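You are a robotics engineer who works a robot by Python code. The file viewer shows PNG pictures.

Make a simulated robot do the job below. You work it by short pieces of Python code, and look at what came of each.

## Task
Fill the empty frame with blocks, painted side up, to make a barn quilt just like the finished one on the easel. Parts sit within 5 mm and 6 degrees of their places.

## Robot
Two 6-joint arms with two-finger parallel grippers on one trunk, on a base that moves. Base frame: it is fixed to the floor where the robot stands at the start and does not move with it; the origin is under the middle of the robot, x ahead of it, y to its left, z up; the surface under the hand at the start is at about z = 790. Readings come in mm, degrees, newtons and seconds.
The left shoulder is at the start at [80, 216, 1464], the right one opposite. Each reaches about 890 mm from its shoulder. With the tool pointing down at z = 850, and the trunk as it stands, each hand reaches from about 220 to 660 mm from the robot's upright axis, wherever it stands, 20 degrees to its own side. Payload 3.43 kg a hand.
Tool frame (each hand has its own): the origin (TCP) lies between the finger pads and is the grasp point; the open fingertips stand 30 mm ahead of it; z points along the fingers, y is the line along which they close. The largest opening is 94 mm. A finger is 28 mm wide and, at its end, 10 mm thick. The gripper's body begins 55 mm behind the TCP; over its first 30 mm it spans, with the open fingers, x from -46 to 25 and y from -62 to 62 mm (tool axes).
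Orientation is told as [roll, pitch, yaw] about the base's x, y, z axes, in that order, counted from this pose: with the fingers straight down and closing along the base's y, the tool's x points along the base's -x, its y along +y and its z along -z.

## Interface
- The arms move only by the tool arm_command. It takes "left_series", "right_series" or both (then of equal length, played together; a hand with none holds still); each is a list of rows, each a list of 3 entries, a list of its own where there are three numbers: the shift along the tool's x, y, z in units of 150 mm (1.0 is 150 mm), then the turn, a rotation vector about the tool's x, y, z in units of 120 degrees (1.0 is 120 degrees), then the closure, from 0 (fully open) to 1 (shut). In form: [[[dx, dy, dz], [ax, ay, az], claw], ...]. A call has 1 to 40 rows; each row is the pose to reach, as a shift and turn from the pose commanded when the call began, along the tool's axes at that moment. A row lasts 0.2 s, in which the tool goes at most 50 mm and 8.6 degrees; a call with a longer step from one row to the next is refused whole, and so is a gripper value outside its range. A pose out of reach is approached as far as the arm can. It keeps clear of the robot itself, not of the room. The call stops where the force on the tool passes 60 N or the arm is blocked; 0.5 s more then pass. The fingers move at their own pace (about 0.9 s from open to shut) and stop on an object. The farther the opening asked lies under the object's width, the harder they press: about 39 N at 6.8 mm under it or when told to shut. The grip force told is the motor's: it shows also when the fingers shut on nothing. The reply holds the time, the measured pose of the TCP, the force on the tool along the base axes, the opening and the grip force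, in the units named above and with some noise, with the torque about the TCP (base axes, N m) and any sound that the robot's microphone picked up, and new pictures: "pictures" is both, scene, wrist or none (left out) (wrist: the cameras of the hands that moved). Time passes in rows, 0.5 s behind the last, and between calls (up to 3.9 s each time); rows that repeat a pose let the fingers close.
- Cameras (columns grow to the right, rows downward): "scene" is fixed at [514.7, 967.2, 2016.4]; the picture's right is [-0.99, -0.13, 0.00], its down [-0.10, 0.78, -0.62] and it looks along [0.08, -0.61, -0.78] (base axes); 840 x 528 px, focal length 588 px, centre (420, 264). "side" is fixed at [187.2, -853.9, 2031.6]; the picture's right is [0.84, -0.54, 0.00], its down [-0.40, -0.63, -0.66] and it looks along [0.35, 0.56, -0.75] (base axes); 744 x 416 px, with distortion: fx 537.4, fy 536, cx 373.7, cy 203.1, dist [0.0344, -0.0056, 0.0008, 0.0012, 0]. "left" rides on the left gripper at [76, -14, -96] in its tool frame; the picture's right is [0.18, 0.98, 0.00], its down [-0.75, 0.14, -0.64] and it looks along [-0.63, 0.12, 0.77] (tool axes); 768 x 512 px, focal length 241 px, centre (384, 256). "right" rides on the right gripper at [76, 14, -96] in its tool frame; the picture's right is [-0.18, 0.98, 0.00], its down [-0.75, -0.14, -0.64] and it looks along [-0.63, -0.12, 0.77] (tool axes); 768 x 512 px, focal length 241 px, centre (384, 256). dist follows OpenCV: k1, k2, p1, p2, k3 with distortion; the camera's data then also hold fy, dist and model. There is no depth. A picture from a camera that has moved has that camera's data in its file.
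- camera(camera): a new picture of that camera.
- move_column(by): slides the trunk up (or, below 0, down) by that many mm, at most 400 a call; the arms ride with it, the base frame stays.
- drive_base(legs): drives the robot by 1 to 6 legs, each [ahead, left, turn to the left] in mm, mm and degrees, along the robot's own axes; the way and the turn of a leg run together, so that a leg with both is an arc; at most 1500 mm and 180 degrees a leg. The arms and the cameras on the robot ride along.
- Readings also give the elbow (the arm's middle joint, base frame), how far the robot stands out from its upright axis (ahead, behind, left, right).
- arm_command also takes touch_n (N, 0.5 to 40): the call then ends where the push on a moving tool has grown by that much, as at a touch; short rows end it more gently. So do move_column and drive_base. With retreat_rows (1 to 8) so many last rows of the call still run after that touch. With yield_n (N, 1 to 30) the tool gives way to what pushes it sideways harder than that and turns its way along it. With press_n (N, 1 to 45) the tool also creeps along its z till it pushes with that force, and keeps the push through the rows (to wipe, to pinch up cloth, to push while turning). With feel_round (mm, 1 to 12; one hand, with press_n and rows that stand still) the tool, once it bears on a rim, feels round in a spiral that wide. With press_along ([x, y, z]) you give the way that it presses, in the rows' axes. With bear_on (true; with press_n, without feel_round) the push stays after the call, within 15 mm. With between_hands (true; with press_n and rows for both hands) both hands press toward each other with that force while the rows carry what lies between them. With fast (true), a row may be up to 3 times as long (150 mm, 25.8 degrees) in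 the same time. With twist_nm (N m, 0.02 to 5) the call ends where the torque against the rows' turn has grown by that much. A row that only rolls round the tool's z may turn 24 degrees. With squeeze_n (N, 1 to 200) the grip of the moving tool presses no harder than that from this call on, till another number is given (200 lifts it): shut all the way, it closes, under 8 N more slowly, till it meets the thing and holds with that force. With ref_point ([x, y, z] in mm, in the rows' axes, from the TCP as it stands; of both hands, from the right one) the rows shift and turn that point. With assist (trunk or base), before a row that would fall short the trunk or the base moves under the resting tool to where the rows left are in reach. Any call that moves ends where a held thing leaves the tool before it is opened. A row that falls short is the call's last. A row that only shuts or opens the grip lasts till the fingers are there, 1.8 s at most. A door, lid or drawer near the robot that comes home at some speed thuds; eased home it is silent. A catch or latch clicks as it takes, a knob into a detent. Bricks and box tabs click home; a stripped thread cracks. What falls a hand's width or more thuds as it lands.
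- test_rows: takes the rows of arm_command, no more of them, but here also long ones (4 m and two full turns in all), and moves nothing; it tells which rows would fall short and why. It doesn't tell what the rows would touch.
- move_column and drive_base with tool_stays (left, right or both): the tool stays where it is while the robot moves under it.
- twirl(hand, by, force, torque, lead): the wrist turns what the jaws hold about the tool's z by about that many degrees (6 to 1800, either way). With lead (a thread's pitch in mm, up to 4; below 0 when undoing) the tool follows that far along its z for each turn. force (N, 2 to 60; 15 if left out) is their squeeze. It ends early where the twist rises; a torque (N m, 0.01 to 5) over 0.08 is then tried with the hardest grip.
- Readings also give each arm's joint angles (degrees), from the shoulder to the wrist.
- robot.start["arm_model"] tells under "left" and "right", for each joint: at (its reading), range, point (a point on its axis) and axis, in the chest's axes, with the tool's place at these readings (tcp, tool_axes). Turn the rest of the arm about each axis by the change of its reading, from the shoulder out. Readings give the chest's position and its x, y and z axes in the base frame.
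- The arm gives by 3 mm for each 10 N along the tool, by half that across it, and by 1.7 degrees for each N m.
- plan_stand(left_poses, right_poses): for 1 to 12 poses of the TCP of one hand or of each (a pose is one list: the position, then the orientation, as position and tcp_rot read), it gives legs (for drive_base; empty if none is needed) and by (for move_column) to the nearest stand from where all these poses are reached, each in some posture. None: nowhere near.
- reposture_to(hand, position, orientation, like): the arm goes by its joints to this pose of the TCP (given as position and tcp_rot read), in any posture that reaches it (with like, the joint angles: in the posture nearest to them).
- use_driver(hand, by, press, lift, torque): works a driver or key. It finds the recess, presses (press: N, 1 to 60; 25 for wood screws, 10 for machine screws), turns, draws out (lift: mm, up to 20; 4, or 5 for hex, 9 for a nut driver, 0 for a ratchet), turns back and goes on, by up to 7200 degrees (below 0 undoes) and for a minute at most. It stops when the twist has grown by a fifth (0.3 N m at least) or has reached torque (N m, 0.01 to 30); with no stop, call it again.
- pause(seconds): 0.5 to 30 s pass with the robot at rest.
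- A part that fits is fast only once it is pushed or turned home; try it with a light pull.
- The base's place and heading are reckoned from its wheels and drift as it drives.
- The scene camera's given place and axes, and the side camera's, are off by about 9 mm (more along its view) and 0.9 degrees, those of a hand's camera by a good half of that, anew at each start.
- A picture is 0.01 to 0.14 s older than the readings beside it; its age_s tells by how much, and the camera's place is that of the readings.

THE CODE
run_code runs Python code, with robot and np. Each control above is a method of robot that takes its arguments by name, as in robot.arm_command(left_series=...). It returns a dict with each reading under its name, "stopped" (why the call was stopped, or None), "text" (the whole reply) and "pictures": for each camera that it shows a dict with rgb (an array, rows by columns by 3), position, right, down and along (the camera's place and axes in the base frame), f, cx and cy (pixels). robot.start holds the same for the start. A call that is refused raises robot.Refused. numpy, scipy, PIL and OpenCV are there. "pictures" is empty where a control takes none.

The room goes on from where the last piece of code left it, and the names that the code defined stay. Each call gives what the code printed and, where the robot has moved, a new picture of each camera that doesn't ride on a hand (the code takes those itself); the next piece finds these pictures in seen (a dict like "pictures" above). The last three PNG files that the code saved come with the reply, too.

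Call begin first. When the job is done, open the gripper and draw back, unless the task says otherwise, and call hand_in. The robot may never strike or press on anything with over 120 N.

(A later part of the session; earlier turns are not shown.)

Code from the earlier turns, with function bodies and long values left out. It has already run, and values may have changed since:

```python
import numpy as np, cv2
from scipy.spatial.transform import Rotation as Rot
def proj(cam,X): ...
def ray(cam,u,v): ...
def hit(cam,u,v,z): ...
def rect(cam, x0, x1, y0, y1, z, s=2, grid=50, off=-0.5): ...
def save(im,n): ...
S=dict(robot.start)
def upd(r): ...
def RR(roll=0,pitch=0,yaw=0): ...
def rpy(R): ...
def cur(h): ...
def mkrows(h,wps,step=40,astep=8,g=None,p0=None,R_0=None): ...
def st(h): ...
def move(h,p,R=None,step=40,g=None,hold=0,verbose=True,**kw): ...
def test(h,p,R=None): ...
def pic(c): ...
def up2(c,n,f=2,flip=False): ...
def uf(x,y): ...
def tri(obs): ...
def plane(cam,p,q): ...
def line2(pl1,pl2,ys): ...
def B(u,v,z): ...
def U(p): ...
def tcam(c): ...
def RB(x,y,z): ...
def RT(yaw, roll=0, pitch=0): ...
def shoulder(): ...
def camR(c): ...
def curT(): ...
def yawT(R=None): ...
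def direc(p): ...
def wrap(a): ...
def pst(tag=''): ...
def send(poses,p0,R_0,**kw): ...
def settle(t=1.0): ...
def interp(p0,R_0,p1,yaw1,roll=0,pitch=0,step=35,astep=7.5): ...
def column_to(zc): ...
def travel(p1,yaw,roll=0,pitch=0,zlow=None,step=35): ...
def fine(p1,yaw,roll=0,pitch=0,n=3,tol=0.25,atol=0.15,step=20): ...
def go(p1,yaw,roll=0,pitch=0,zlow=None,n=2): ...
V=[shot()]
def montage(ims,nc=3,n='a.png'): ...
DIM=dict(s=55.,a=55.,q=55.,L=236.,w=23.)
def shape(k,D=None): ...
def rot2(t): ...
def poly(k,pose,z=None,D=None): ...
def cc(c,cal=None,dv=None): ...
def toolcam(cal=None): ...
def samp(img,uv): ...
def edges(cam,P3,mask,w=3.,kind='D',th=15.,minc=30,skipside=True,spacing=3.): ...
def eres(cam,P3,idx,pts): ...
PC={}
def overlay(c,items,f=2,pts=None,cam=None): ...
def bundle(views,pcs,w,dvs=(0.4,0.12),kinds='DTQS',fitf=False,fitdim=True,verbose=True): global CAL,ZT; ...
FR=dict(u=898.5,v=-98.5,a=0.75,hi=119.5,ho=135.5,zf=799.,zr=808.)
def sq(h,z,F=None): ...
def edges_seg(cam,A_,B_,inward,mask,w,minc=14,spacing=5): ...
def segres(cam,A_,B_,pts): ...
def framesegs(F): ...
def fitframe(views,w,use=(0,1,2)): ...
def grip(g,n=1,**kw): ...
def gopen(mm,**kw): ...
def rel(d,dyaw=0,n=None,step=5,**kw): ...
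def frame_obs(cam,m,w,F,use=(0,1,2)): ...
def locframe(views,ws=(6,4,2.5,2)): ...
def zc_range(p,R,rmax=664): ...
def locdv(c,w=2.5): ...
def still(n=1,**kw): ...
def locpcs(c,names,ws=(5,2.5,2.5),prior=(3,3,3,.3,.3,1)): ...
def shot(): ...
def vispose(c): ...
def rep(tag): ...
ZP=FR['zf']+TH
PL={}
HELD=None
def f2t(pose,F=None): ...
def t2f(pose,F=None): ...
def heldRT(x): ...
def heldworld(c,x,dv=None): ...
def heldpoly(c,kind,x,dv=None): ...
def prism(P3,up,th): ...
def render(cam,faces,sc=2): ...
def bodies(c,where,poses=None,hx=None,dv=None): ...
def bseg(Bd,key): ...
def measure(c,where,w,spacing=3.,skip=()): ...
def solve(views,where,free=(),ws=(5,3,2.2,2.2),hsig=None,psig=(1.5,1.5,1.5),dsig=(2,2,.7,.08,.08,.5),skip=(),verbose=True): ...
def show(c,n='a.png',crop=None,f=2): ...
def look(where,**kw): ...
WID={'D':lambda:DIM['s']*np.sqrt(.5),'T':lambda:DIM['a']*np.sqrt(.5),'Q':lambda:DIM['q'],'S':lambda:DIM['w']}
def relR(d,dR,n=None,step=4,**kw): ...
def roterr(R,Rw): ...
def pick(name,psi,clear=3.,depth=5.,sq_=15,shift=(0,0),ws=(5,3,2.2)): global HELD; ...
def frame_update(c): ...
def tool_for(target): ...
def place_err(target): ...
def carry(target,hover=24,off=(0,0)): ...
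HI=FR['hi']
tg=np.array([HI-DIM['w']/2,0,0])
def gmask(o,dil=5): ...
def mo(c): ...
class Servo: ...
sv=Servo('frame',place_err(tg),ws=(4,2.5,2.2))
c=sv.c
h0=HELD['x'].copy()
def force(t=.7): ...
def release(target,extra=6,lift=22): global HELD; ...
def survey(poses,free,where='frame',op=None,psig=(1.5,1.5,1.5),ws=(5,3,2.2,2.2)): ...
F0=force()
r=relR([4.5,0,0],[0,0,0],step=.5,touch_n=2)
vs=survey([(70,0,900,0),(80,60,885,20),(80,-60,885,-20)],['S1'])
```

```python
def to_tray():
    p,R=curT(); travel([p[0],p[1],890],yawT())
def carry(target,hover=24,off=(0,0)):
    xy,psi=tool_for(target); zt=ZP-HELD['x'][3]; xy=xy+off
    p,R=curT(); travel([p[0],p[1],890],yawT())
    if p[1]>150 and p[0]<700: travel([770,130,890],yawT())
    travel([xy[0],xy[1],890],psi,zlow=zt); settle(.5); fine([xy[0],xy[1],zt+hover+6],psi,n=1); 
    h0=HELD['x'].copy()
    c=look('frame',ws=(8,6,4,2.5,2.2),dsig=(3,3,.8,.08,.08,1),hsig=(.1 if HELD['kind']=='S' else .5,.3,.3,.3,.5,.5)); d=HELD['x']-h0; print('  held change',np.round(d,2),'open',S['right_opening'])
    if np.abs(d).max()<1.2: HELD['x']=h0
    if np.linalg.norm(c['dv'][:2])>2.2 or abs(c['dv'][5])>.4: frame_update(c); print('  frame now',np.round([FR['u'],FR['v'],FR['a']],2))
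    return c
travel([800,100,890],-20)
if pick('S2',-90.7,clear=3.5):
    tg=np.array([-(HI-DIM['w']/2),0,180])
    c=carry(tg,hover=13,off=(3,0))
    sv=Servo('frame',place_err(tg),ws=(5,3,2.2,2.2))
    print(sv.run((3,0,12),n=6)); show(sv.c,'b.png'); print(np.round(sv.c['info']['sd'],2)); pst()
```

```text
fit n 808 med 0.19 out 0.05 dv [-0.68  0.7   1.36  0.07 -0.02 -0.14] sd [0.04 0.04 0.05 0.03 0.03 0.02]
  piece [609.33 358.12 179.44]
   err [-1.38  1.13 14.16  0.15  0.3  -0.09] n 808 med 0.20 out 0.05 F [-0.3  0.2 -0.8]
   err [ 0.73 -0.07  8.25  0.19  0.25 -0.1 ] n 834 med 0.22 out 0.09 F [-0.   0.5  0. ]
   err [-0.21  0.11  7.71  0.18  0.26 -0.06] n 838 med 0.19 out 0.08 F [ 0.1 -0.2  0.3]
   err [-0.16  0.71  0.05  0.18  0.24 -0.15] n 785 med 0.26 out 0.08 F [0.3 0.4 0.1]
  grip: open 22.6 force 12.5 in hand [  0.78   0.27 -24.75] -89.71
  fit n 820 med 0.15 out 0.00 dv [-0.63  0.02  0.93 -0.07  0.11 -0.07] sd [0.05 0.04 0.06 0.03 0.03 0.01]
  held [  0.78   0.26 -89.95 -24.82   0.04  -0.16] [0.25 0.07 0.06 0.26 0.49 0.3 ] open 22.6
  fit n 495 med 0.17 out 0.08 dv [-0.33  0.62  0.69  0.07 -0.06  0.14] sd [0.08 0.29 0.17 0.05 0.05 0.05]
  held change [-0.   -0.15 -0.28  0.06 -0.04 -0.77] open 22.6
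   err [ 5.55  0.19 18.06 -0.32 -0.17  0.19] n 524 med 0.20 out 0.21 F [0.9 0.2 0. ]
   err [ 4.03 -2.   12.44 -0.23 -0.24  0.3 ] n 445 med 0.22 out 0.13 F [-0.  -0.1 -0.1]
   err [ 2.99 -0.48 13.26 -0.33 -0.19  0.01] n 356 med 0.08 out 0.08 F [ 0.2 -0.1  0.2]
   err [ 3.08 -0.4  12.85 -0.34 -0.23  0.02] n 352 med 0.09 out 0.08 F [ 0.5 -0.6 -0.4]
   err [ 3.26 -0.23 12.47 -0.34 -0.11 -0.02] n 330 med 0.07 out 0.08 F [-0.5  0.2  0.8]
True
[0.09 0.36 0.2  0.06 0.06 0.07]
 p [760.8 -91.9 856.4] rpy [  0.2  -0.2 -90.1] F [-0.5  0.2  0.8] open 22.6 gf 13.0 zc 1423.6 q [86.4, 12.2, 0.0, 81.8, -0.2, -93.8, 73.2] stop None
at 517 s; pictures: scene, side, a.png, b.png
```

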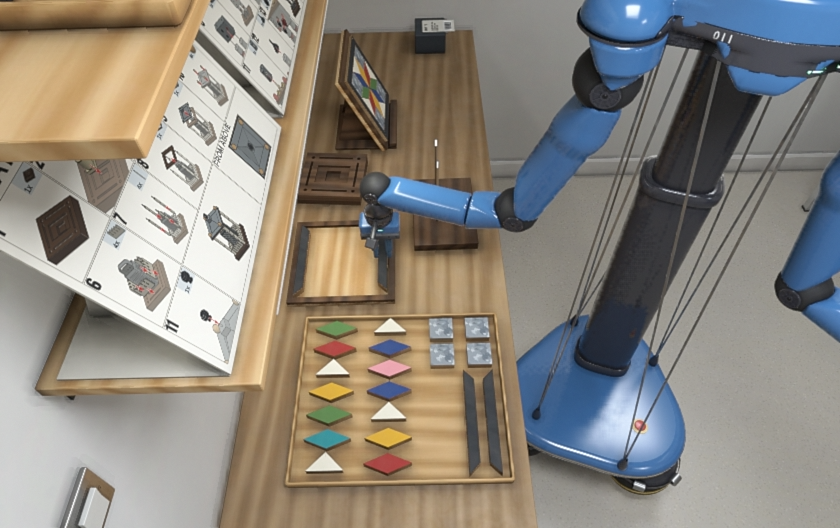

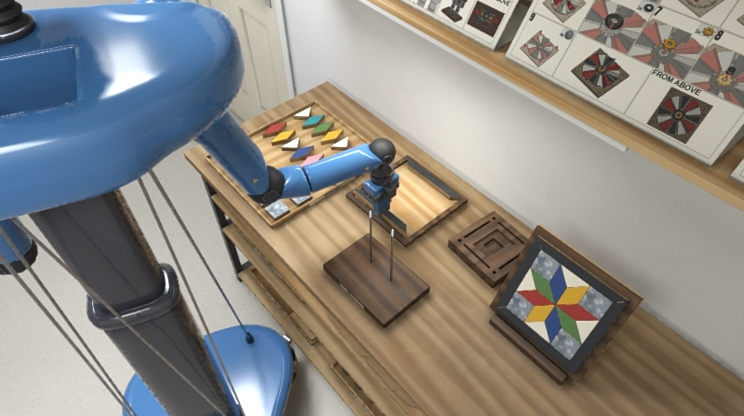

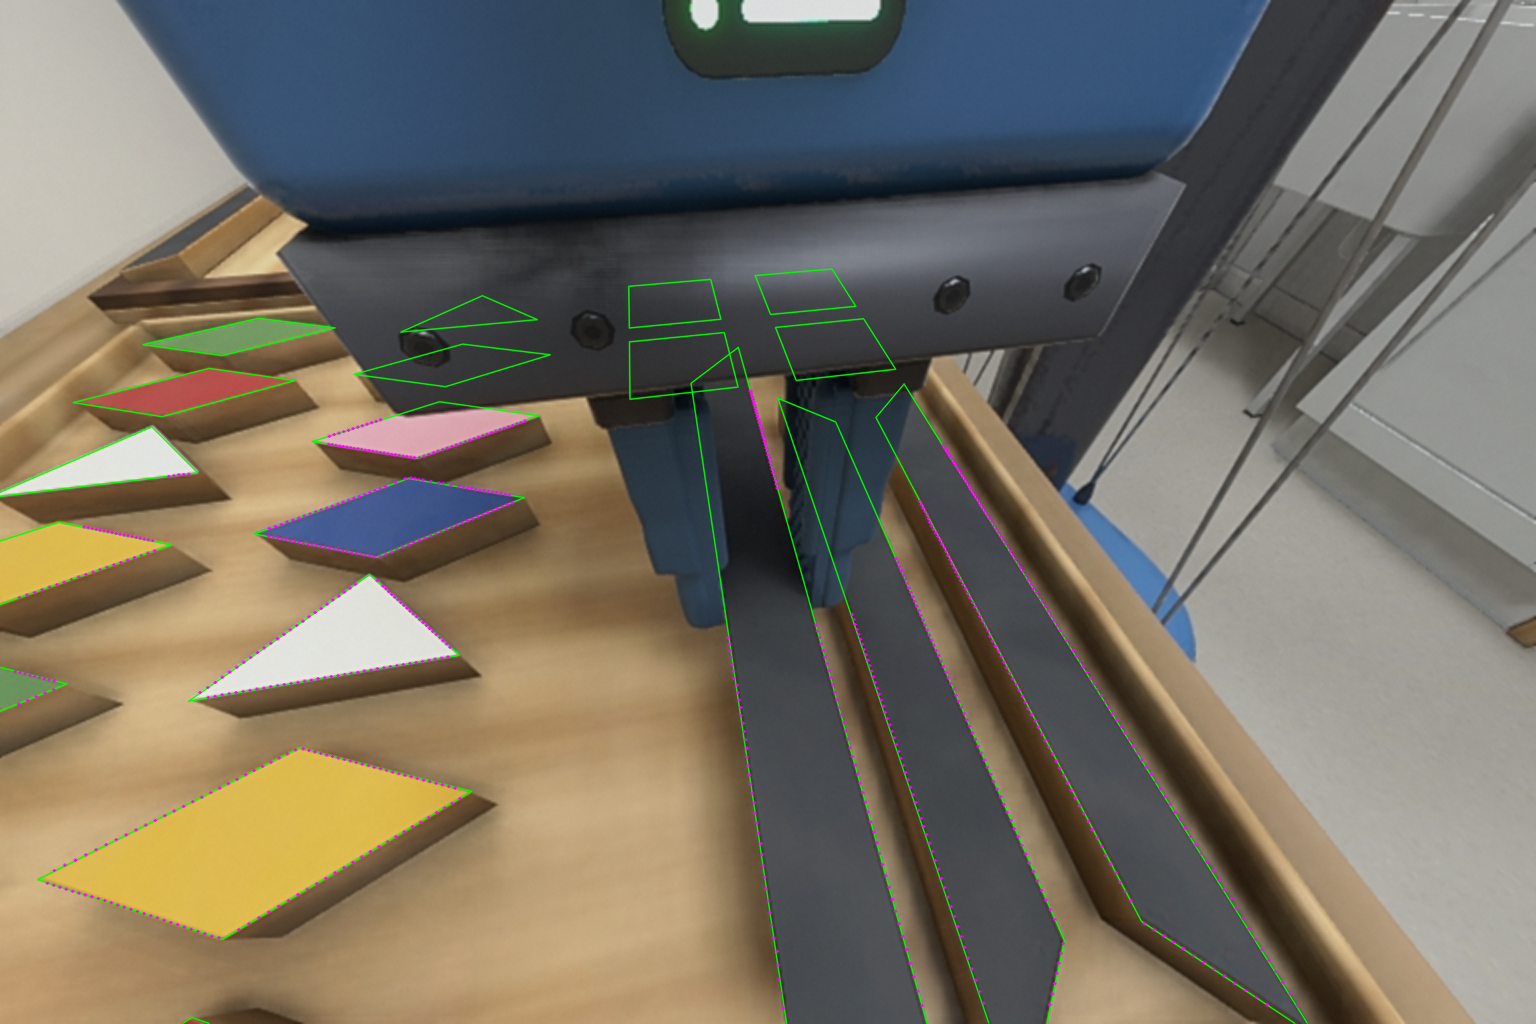

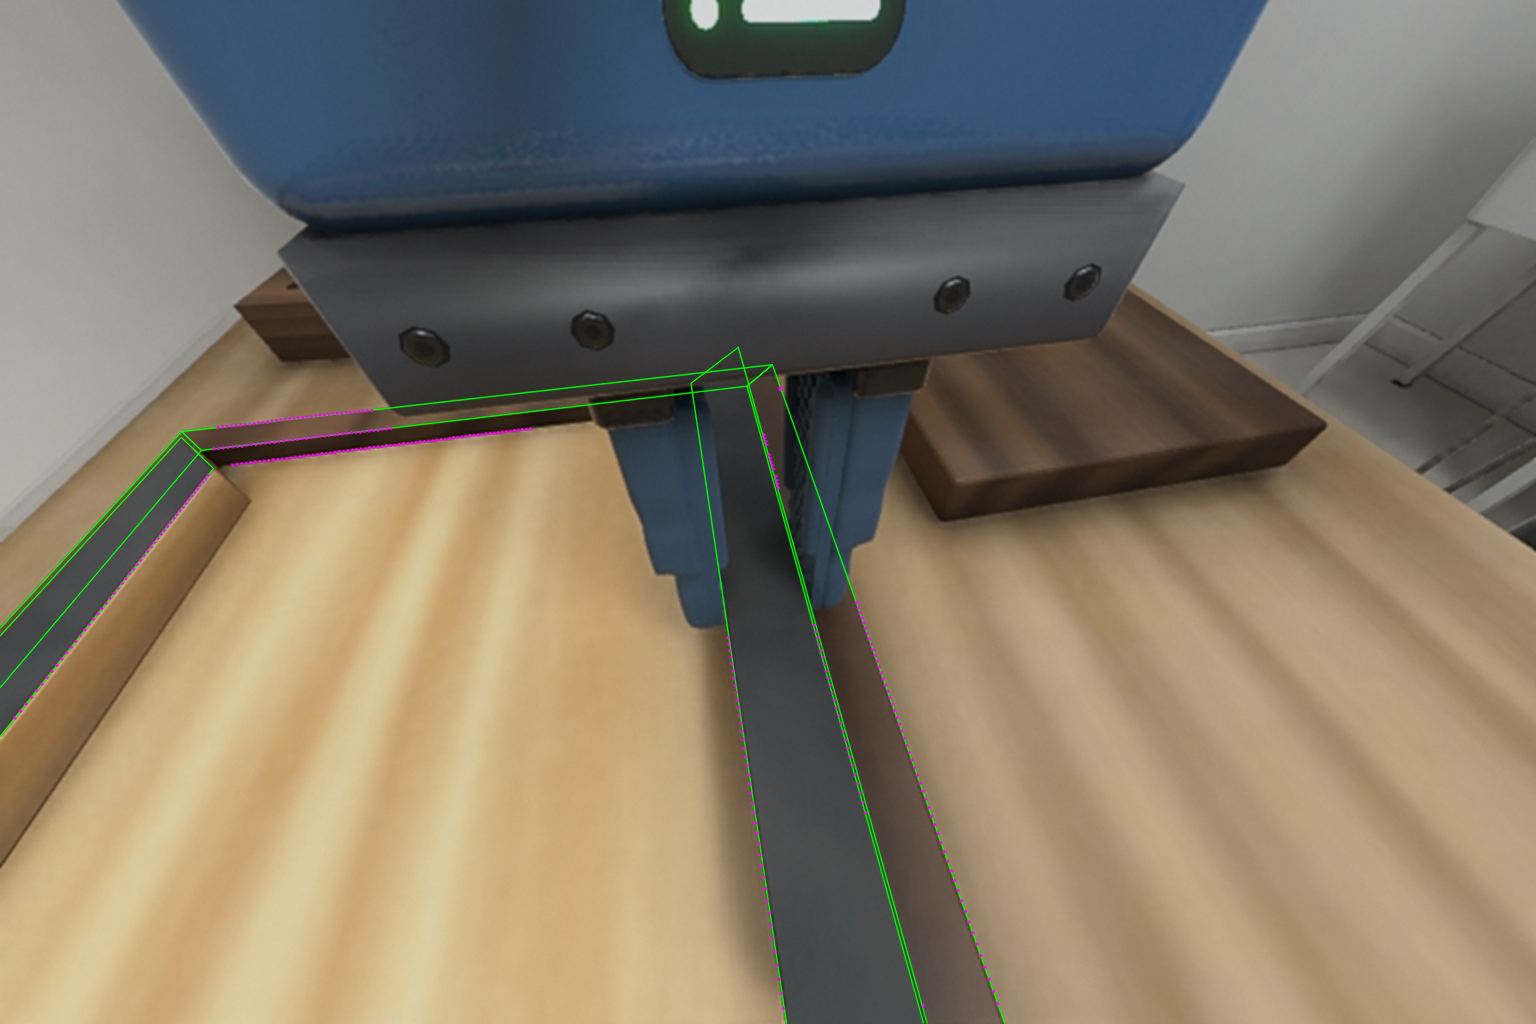

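```python
r=sv.to((3,0,1.0),touch_n=2.5,step=1.5); print(r['stopped']); sv.meas(); pst(); show(sv.c,'b.png')
if not r['stopped'] and sv.e[2]<2.5:
    F0=force(); r=relR([-4.5,0,0],[0,0,0],step=.5,touch_n=2.5); print(r['stopped'],np.round(force()-F0,1)); pst()
    release(tg)
    vs=survey([(-40,-30,890,-100),(-40,30,890,130)],['S2'])
    montage([show(c,None,f=1) for c in vs],2,'a.png'); print([np.round(c['dv'],2) for c in vs])
```

```text
None
   err [ 3.52  1.06  2.17 -0.38 -0.06 -0.01] n 310 med 0.15 out 0.03 F [ 0.1 -0.  -0.1]
 p [760.3 -90.  845.5] rpy [  0.2  -0.2 -90.1] F [ 0.1 -0.  -0.1] open 22.6 gf 13.4 zc 1423.6 q [86.2, 12.2, 0.0, 79.8, -0.2, -91.9, 73.4] stop None
None [2.1 0.3 0.7]
 p [757.3 -89.1 844.3] rpy [  0.2  -0.2 -90. ] F [ 1.9 -0.1  0.7] open 22.6 gf 13.4 zc 1423.6 q [86.4, 11.5, 0.0, 80.6, -0.1, -91.9, 73.2] stop None
  fit n 1418 med 0.10 out 0.02 dv [ 0.28  0.68 -0.96 -0.01 -0.01  0.1 ] sd [0.08 0.1  0.04 0.04 0.03 0.02]
   S2 [-106.58    1.97  179.98] sd [0.05 0.14 0.05]
[array([ 0.29, -0.45,  1.54, -0.01, -0.02,  0.02]), array([ 0.28,  0.68, -0.96, -0.01, -0.01,  0.1 ])]
at 537 s; pictures: scene, side, b.png, a.png
```

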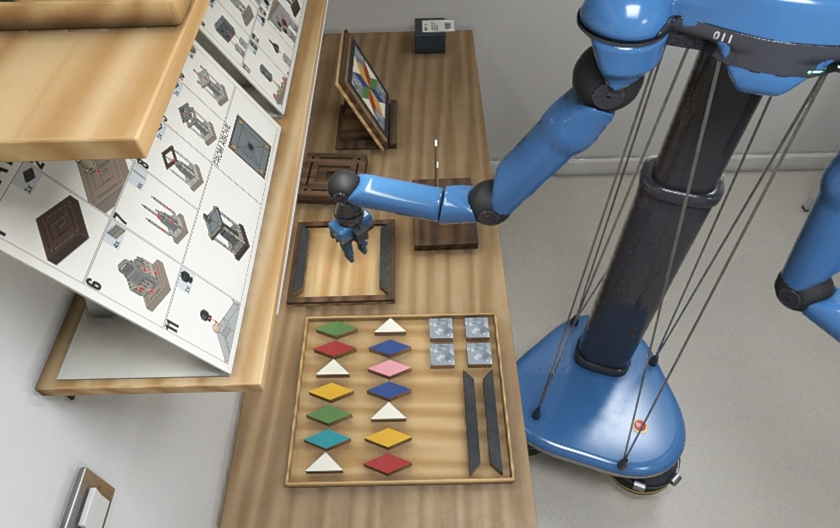

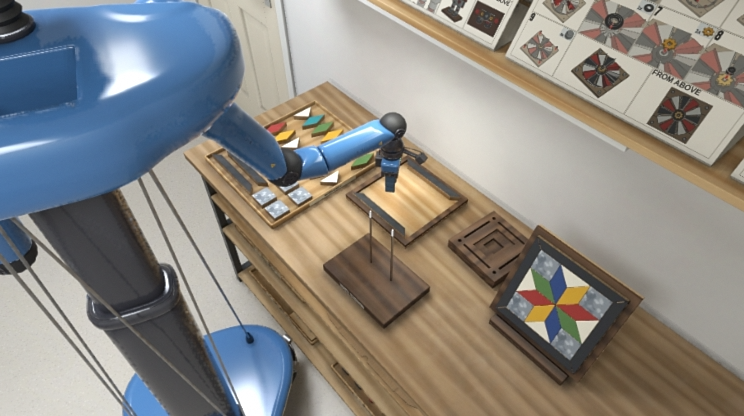

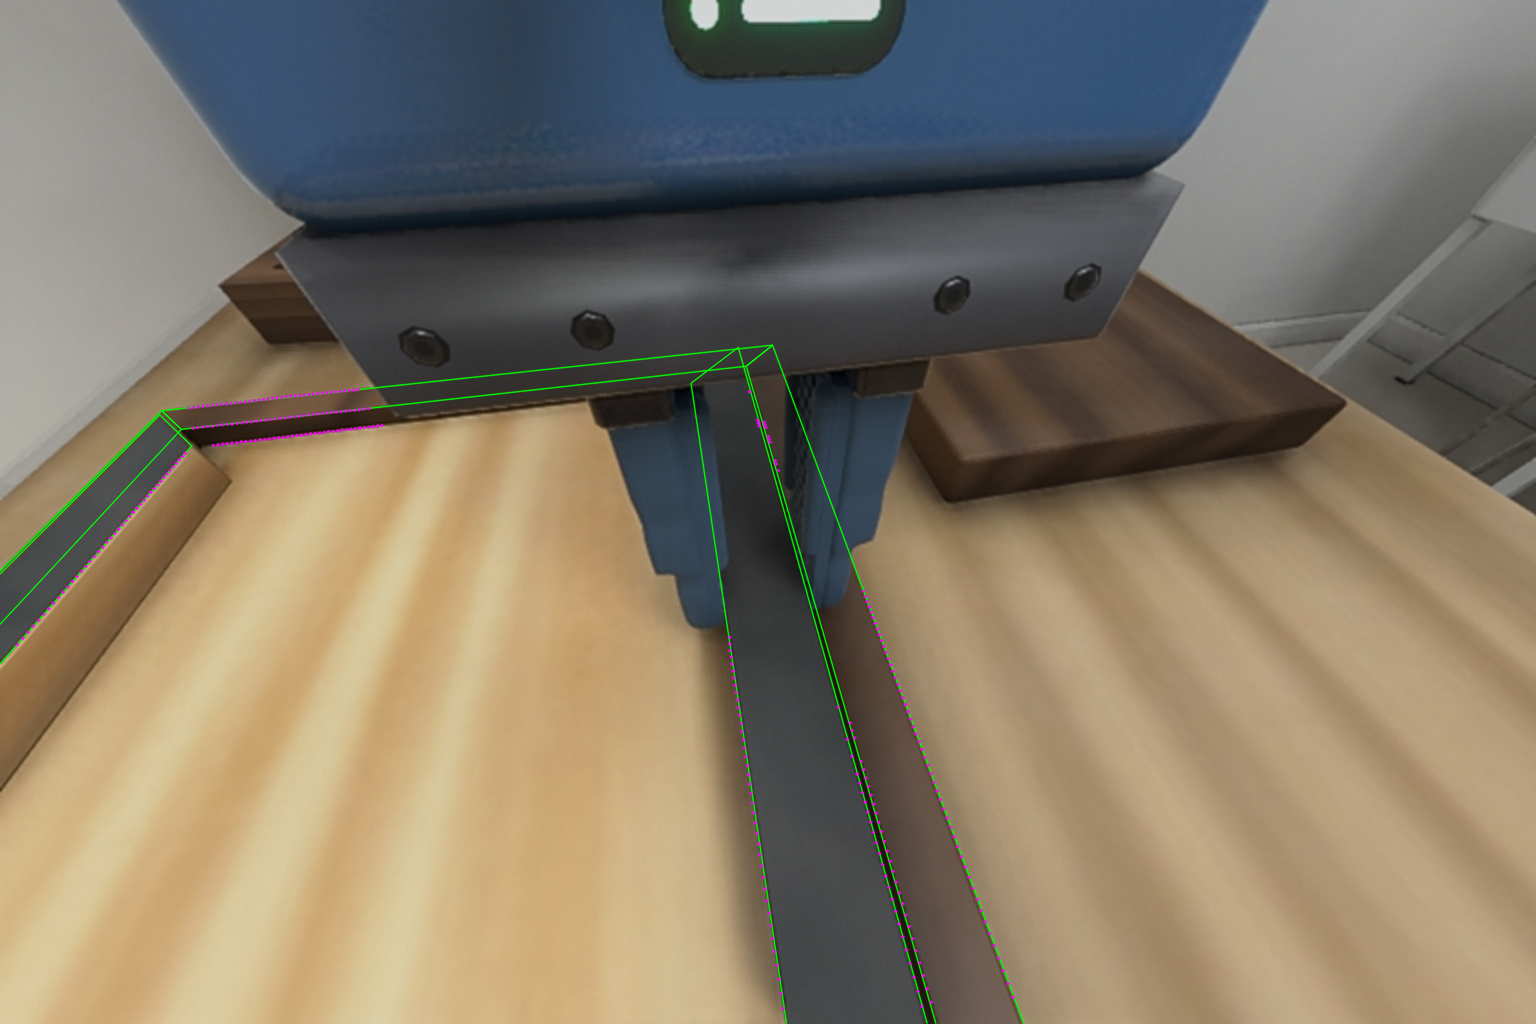

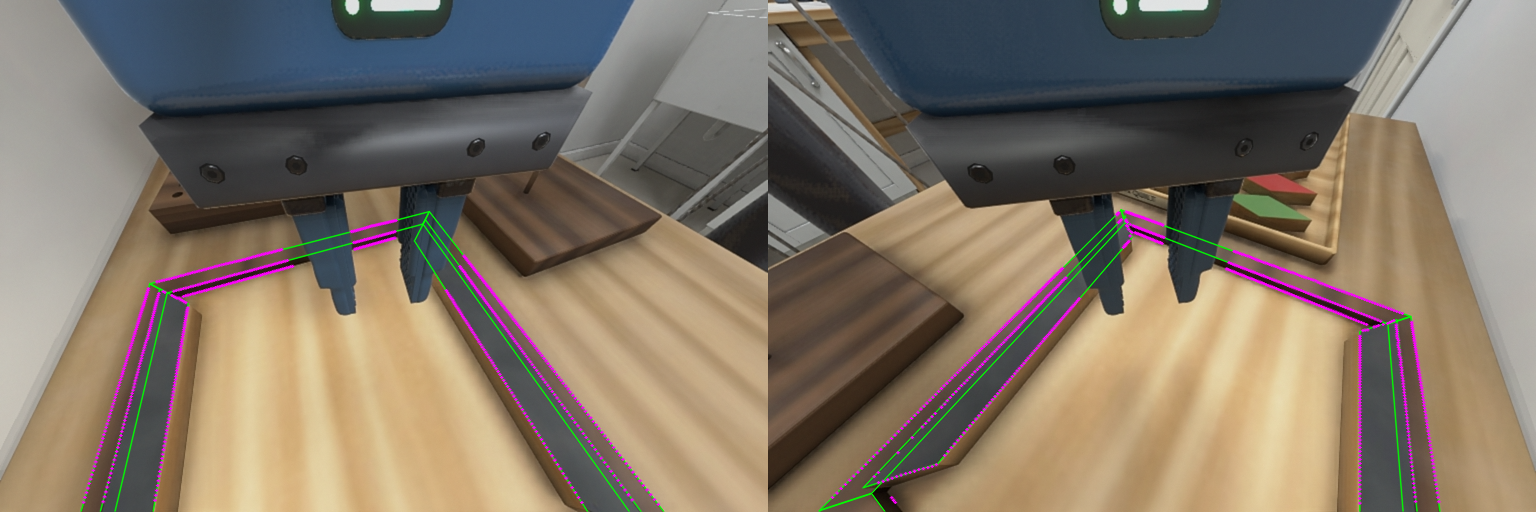

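```python
def rectF(c,x0,x1,y0,y1,z=None,s=10,grid=10,draw=True):
    """top view in frame coordinates"""
    z=ZP if z is None else z; cam=cc(c); Rf=Rot.from_euler('z',FR['a'],degrees=True).as_matrix()
    cam2=dict(cam); cam2['position']=(cam['position']-[FR['u'],FR['v'],0])@Rf
    for k in('right','down','along'): cam2[k]=cam[k]@Rf
    im=rect(cam2,x0,x1,y0,y1,z,s,grid)
    if draw:
        for n,(k,p) in PL.items():
            Q=poly(k,p); cv2.polylines(im,[np.int32(np.c_[(y1-Q[:,1])*s,(x1-Q[:,0])*s]*16)],True,(0,255,0),1,cv2.LINE_AA,4)
    return im
vs2=survey([(-65,95,865,10),(-100,-60,865,80)],['S2'])
montage([rectF(vs2[0],-140,-70,70,140),rectF(vs2[1],-140,-70,-140,-70)],2,'a.png')
montage([show(c,None,f=1) for c in vs2],2,'b.png')
```

```text
fit n 960 med 0.16 out 0.04 dv [ 1.01  1.14 -0.45  0.   -0.07  0.04] sd [0.05 0.1  0.21 0.05 0.06 0.04]
   S2 [-106.69    0.61  180.01] sd [0.05 0.13 0.04]
at 545 s; pictures: scene, side, a.png, b.png
```

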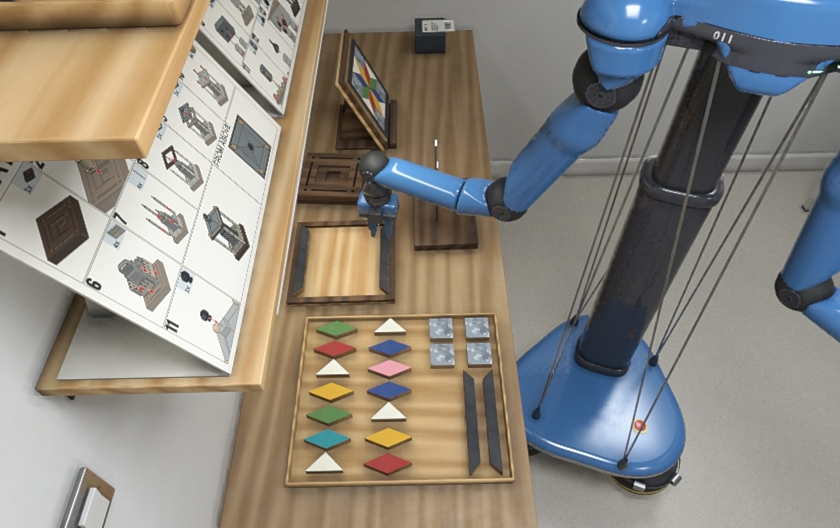

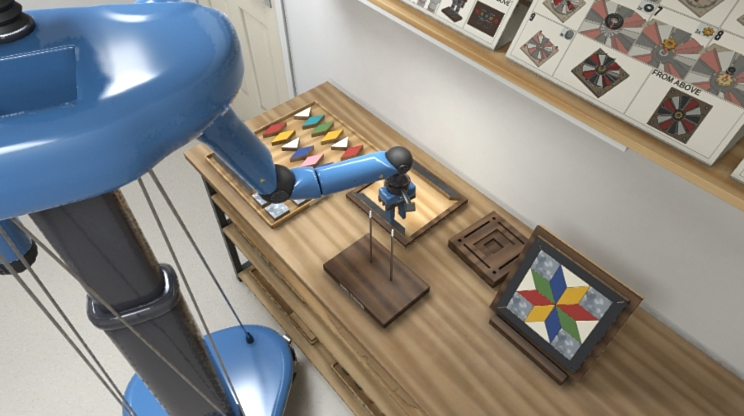

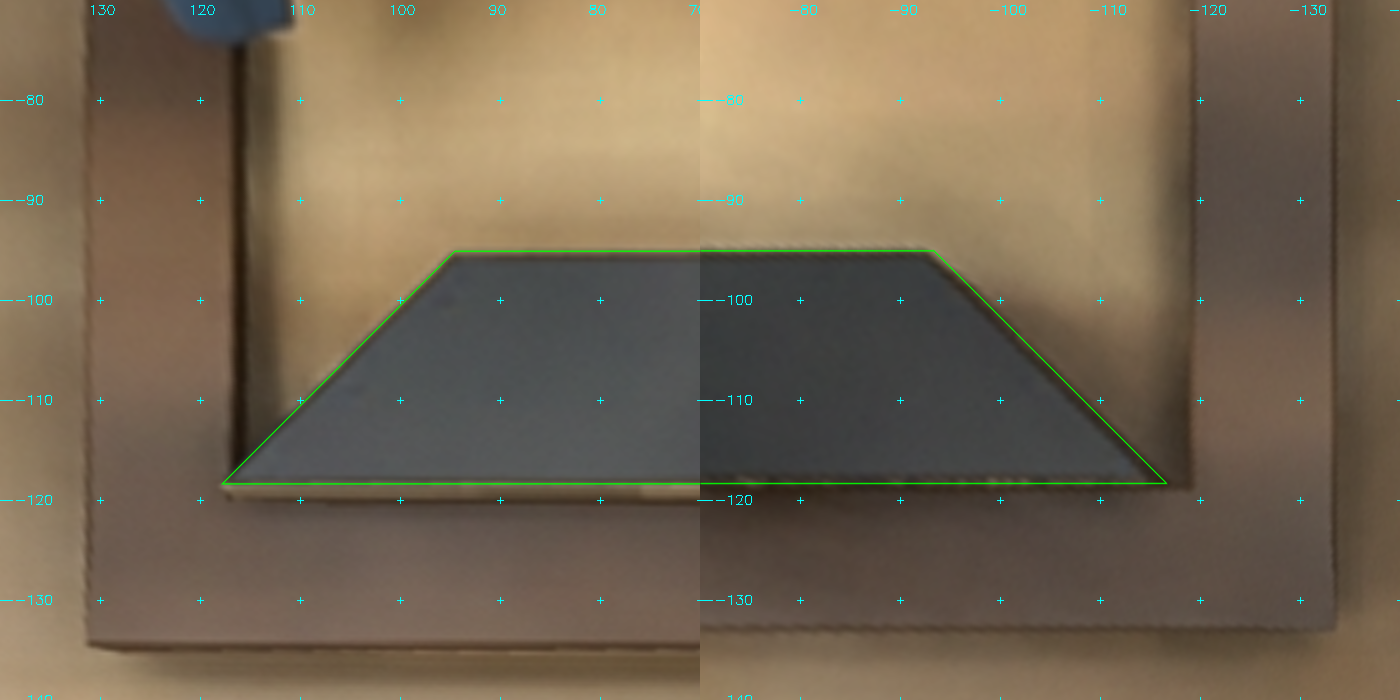

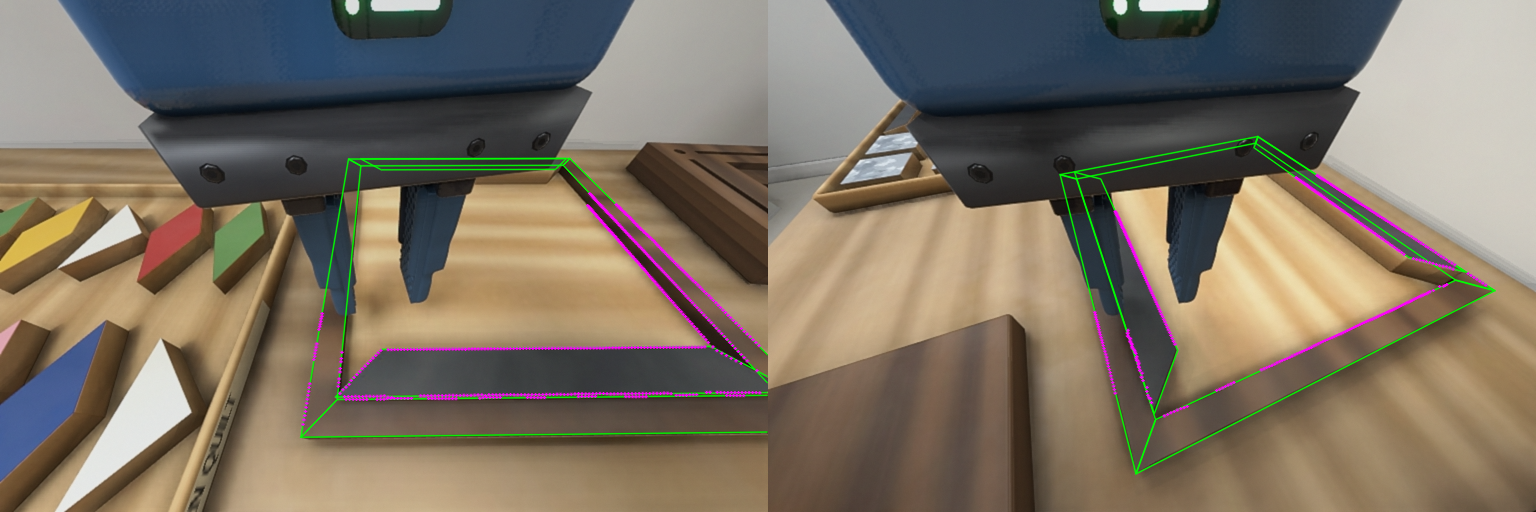

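```python
travel([800,100,890],-20)
if pick('S3',-90.64,clear=3.5):
    tg=np.array([0.2,HI-DIM['w']/2,90])
    c=carry(tg,hover=21,off=(0,1.5))
    sv=Servo('frame',place_err(tg),ws=(5,3,2.2,2.2))
    print(sv.run((0,1.5,21),n=5,tol=.6,ztol=1.2)); 
    r=sv.to((0,1.5,12),touch_n=2.5,step=1.5); print(r['stopped']); sv.meas()
    show(sv.c,'b.png'); print(np.round(sv.c['info']['sd'],2)); pst()
```

```text
fit n 611 med 0.14 out 0.04 dv [ 0.11  1.61  0.15 -0.03  0.13 -0.11] sd [0.06 0.07 0.09 0.03 0.04 0.02]
  piece [566.7  358.5   -0.75]
   err [ 0.18  2.47 15.57 -0.24 -0.02 -0.15] n 608 med 0.13 out 0.03 F [-0.4  0.4 -0.5]
   err [ 0.33  0.44  7.02 -0.21  0.47 -0.18] n 576 med 0.18 out 0.06 F [ 0.6 -0.1  0.2]
   err [ 0.34  0.56  7.78 -0.2   0.47 -0.18] n 576 med 0.17 out 0.05 F [ 0.6 -0.6  0.3]
   err [ 0.34 -0.31  7.51 -0.2   0.47 -0.17] n 579 med 0.17 out 0.07 F [-0.5  0.1  0.4]
   err [ 1.26  0.16  0.45 -0.22  0.49 -0.18] n 534 med 0.18 out 0.05 F [ 0.4 -0.6 -0.6]
  grip: open 22.8 force 13.4 in hand [  0.08  -1.04 -25.16] 90.07
  fit n 530 med 0.12 out 0.01 dv [ 0.56  0.66  1.48 -0.1   0.06 -0.13] sd [0.07 0.08 0.11 0.03 0.05 0.02]
  held [  0.08   0.28  89.99 -25.1   -0.03  -0.11] [0.25 0.07 0.07 0.26 0.49 0.31] open 22.8
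  fit n 559 med 0.11 out 0.06 dv [-0.64  0.8   1.51 -0.07  0.06  0.04] sd [0.07 0.07 0.18 0.05 0.04 0.03]
  held change [ 0.   -0.12  0.11 -0.2   0.12 -0.52] open 22.8
   err [ 2.44  1.21 27.84 -0.16 -0.32  0.13] n 546 med 0.11 out 0.05 F [-1.1  0.6 -1. ]
   err [ 0.06  1.51 20.43 -0.21 -0.37  0.15] n 512 med 0.11 out 0.03 F [ 0.1 -0.2 -0.2]
True
None
   err [-0.77  0.99 12.36 -0.16 -0.33  0.14] n 509 med 0.12 out 0.06 F [-0.2 -0.6 -0.3]
[0.05 0.07 0.18 0.05 0.04 0.03]
 p [862.5  16.1 857. ] rpy [-0.2 -0.1  0.1] F [-0.2 -0.6 -0.3] open 22.8 gf 13.4 zc 1423.6 q [71.6, 27.7, 0.0, 58.7, -0.1, -86.1, -2.2] stop None
at 575 s; pictures: scene, side, a.png, b.png
```

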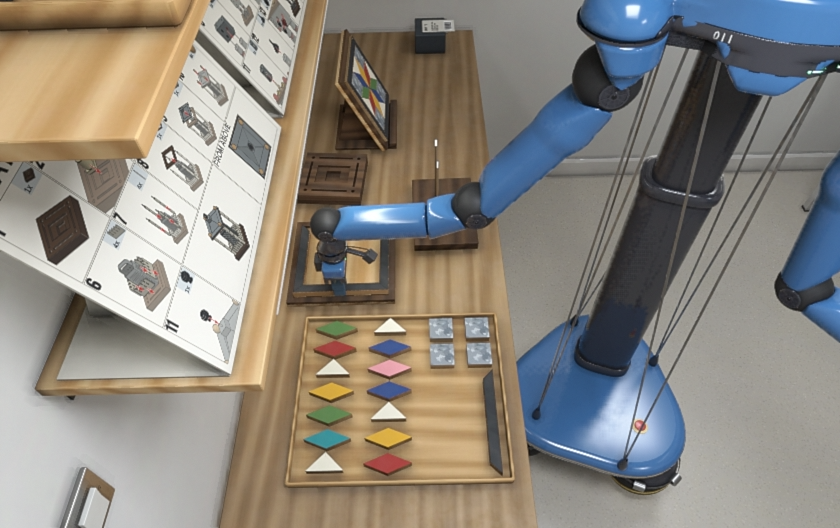

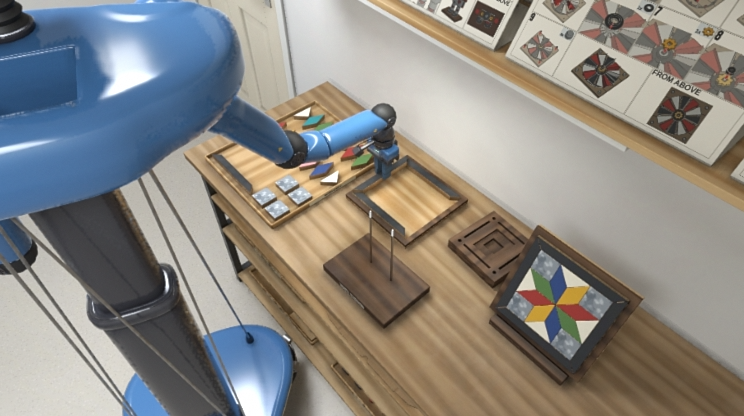

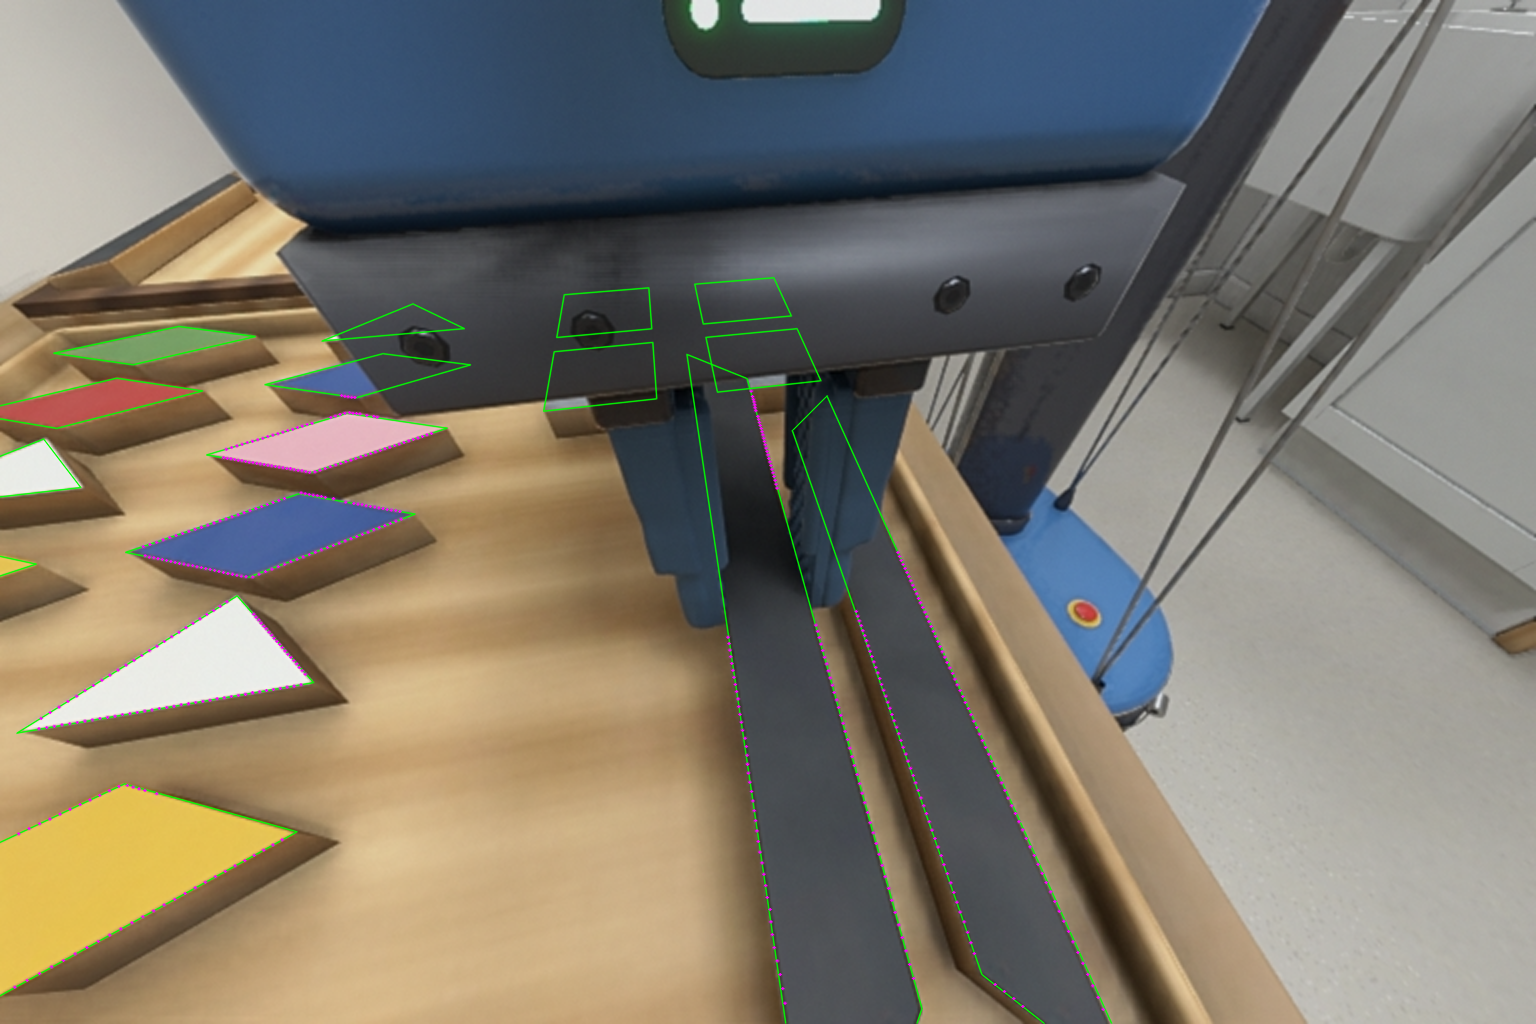

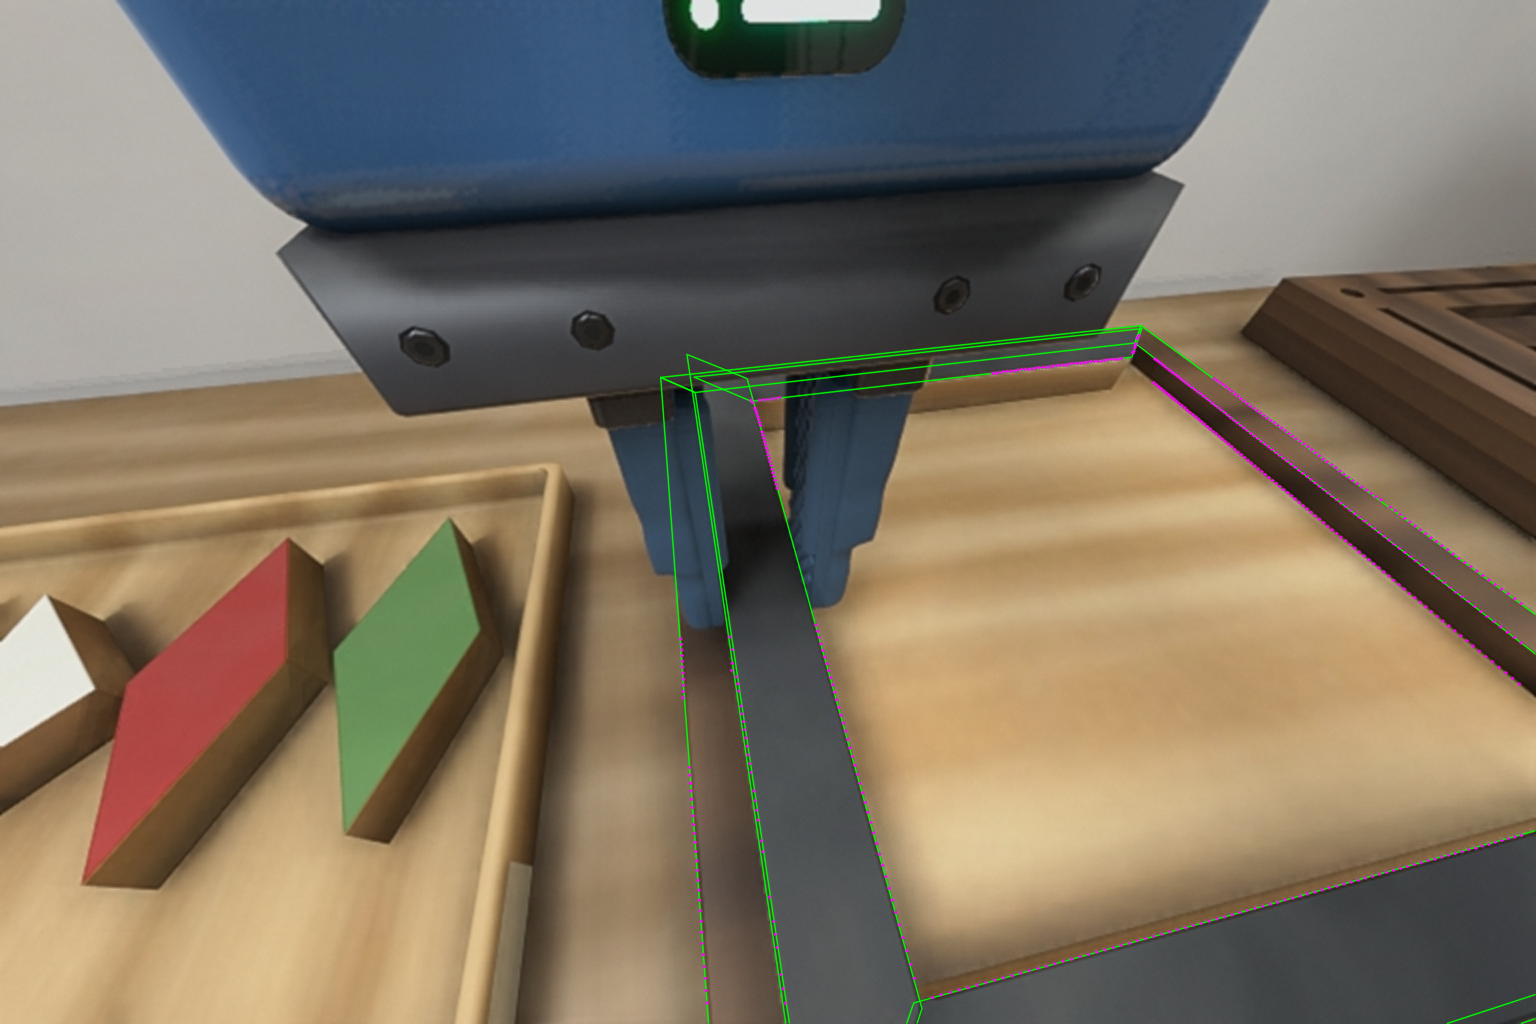

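```python
print(sv.run((0,-1.2,11.5),n=4,tol=.45))
r=sv.to((0,-1.2,1.0),touch_n=2.5,step=1.5); print(r['stopped']); sv.meas(); pst(); show(sv.c,'b.png')
if not r['stopped'] and sv.e[2]<2.5:
    F0=force(); r=relR([0,1.2-sv.e[1],0],[0,0,0],step=.5,touch_n=2.5); print(r['stopped'],np.round(force()-F0,1)); pst()
    release(tg)
    vs=survey([(-65,85,870,10),(50,85,870,50),(20,40,885,90)],['S1','S2','S3'])
    montage([show(c,None,f=1) for c in vs],2,'a.png'); print([np.round(c['dv'],2) for c in vs])
```

```text
err [ 0.2  -1.16 11.3  -0.11 -0.31  0.15] n 499 med 0.12 out 0.01 F [-0.3  0.1  0.4]
True
None
   err [-0.53 -1.26  1.81 -0.05 -0.35  0.06] n 447 med 0.12 out 0.02 F [ 0.8  0.4 -0.9]
 p [862.8  13.6 846.1] rpy [-0.1 -0.2  0.1] F [ 0.8  0.4 -0.9] open 22.8 gf 13.4 zc 1423.6 q [71.8, 28.1, 0.0, 55.9, -0.1, -83.8, -2.3] stop None
stopped in row 5 (right hand): the force on the tool changed by as much as was asked; the commanded pose now lies on the row's line, as far along as the tool got [-0.2 -1.3  1.4]
 p [864.7  13.6 844.9] rpy [ 0.2 -0.2  0.2] F [ 0.4 -1.4  0.3] open 22.8 gf 13.4 zc 1423.6 q [71.9, 28.5, 0.0, 55.2, 0.2, -83.6, -2.7] stop None
  fit n 1793 med 0.12 out 0.02 dv [-0.75  0.83 -0.98  0.06  0.   -0.05] sd [0.12 0.15 0.06 0.04 0.05 0.04]
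   S1 [106.44  -0.61  -0.12] sd [0.07 0.48 0.06]
   S2 [-106.73    1.26  179.96] sd [0.06 0.19 0.05]
   S3 [  0.2  106.15  89.99] sd [1.5  0.08 0.05]
[array([ 0.75,  0.67,  0.25,  0.08, -0.04,  0.11]), array([-0.04, -0.8 ,  1.28,  0.08, -0.08,  0.11]), array([-0.75,  0.83, -0.98,  0.06,  0.  , -0.05])]
at 597 s; pictures: scene, side, b.png, a.png
```

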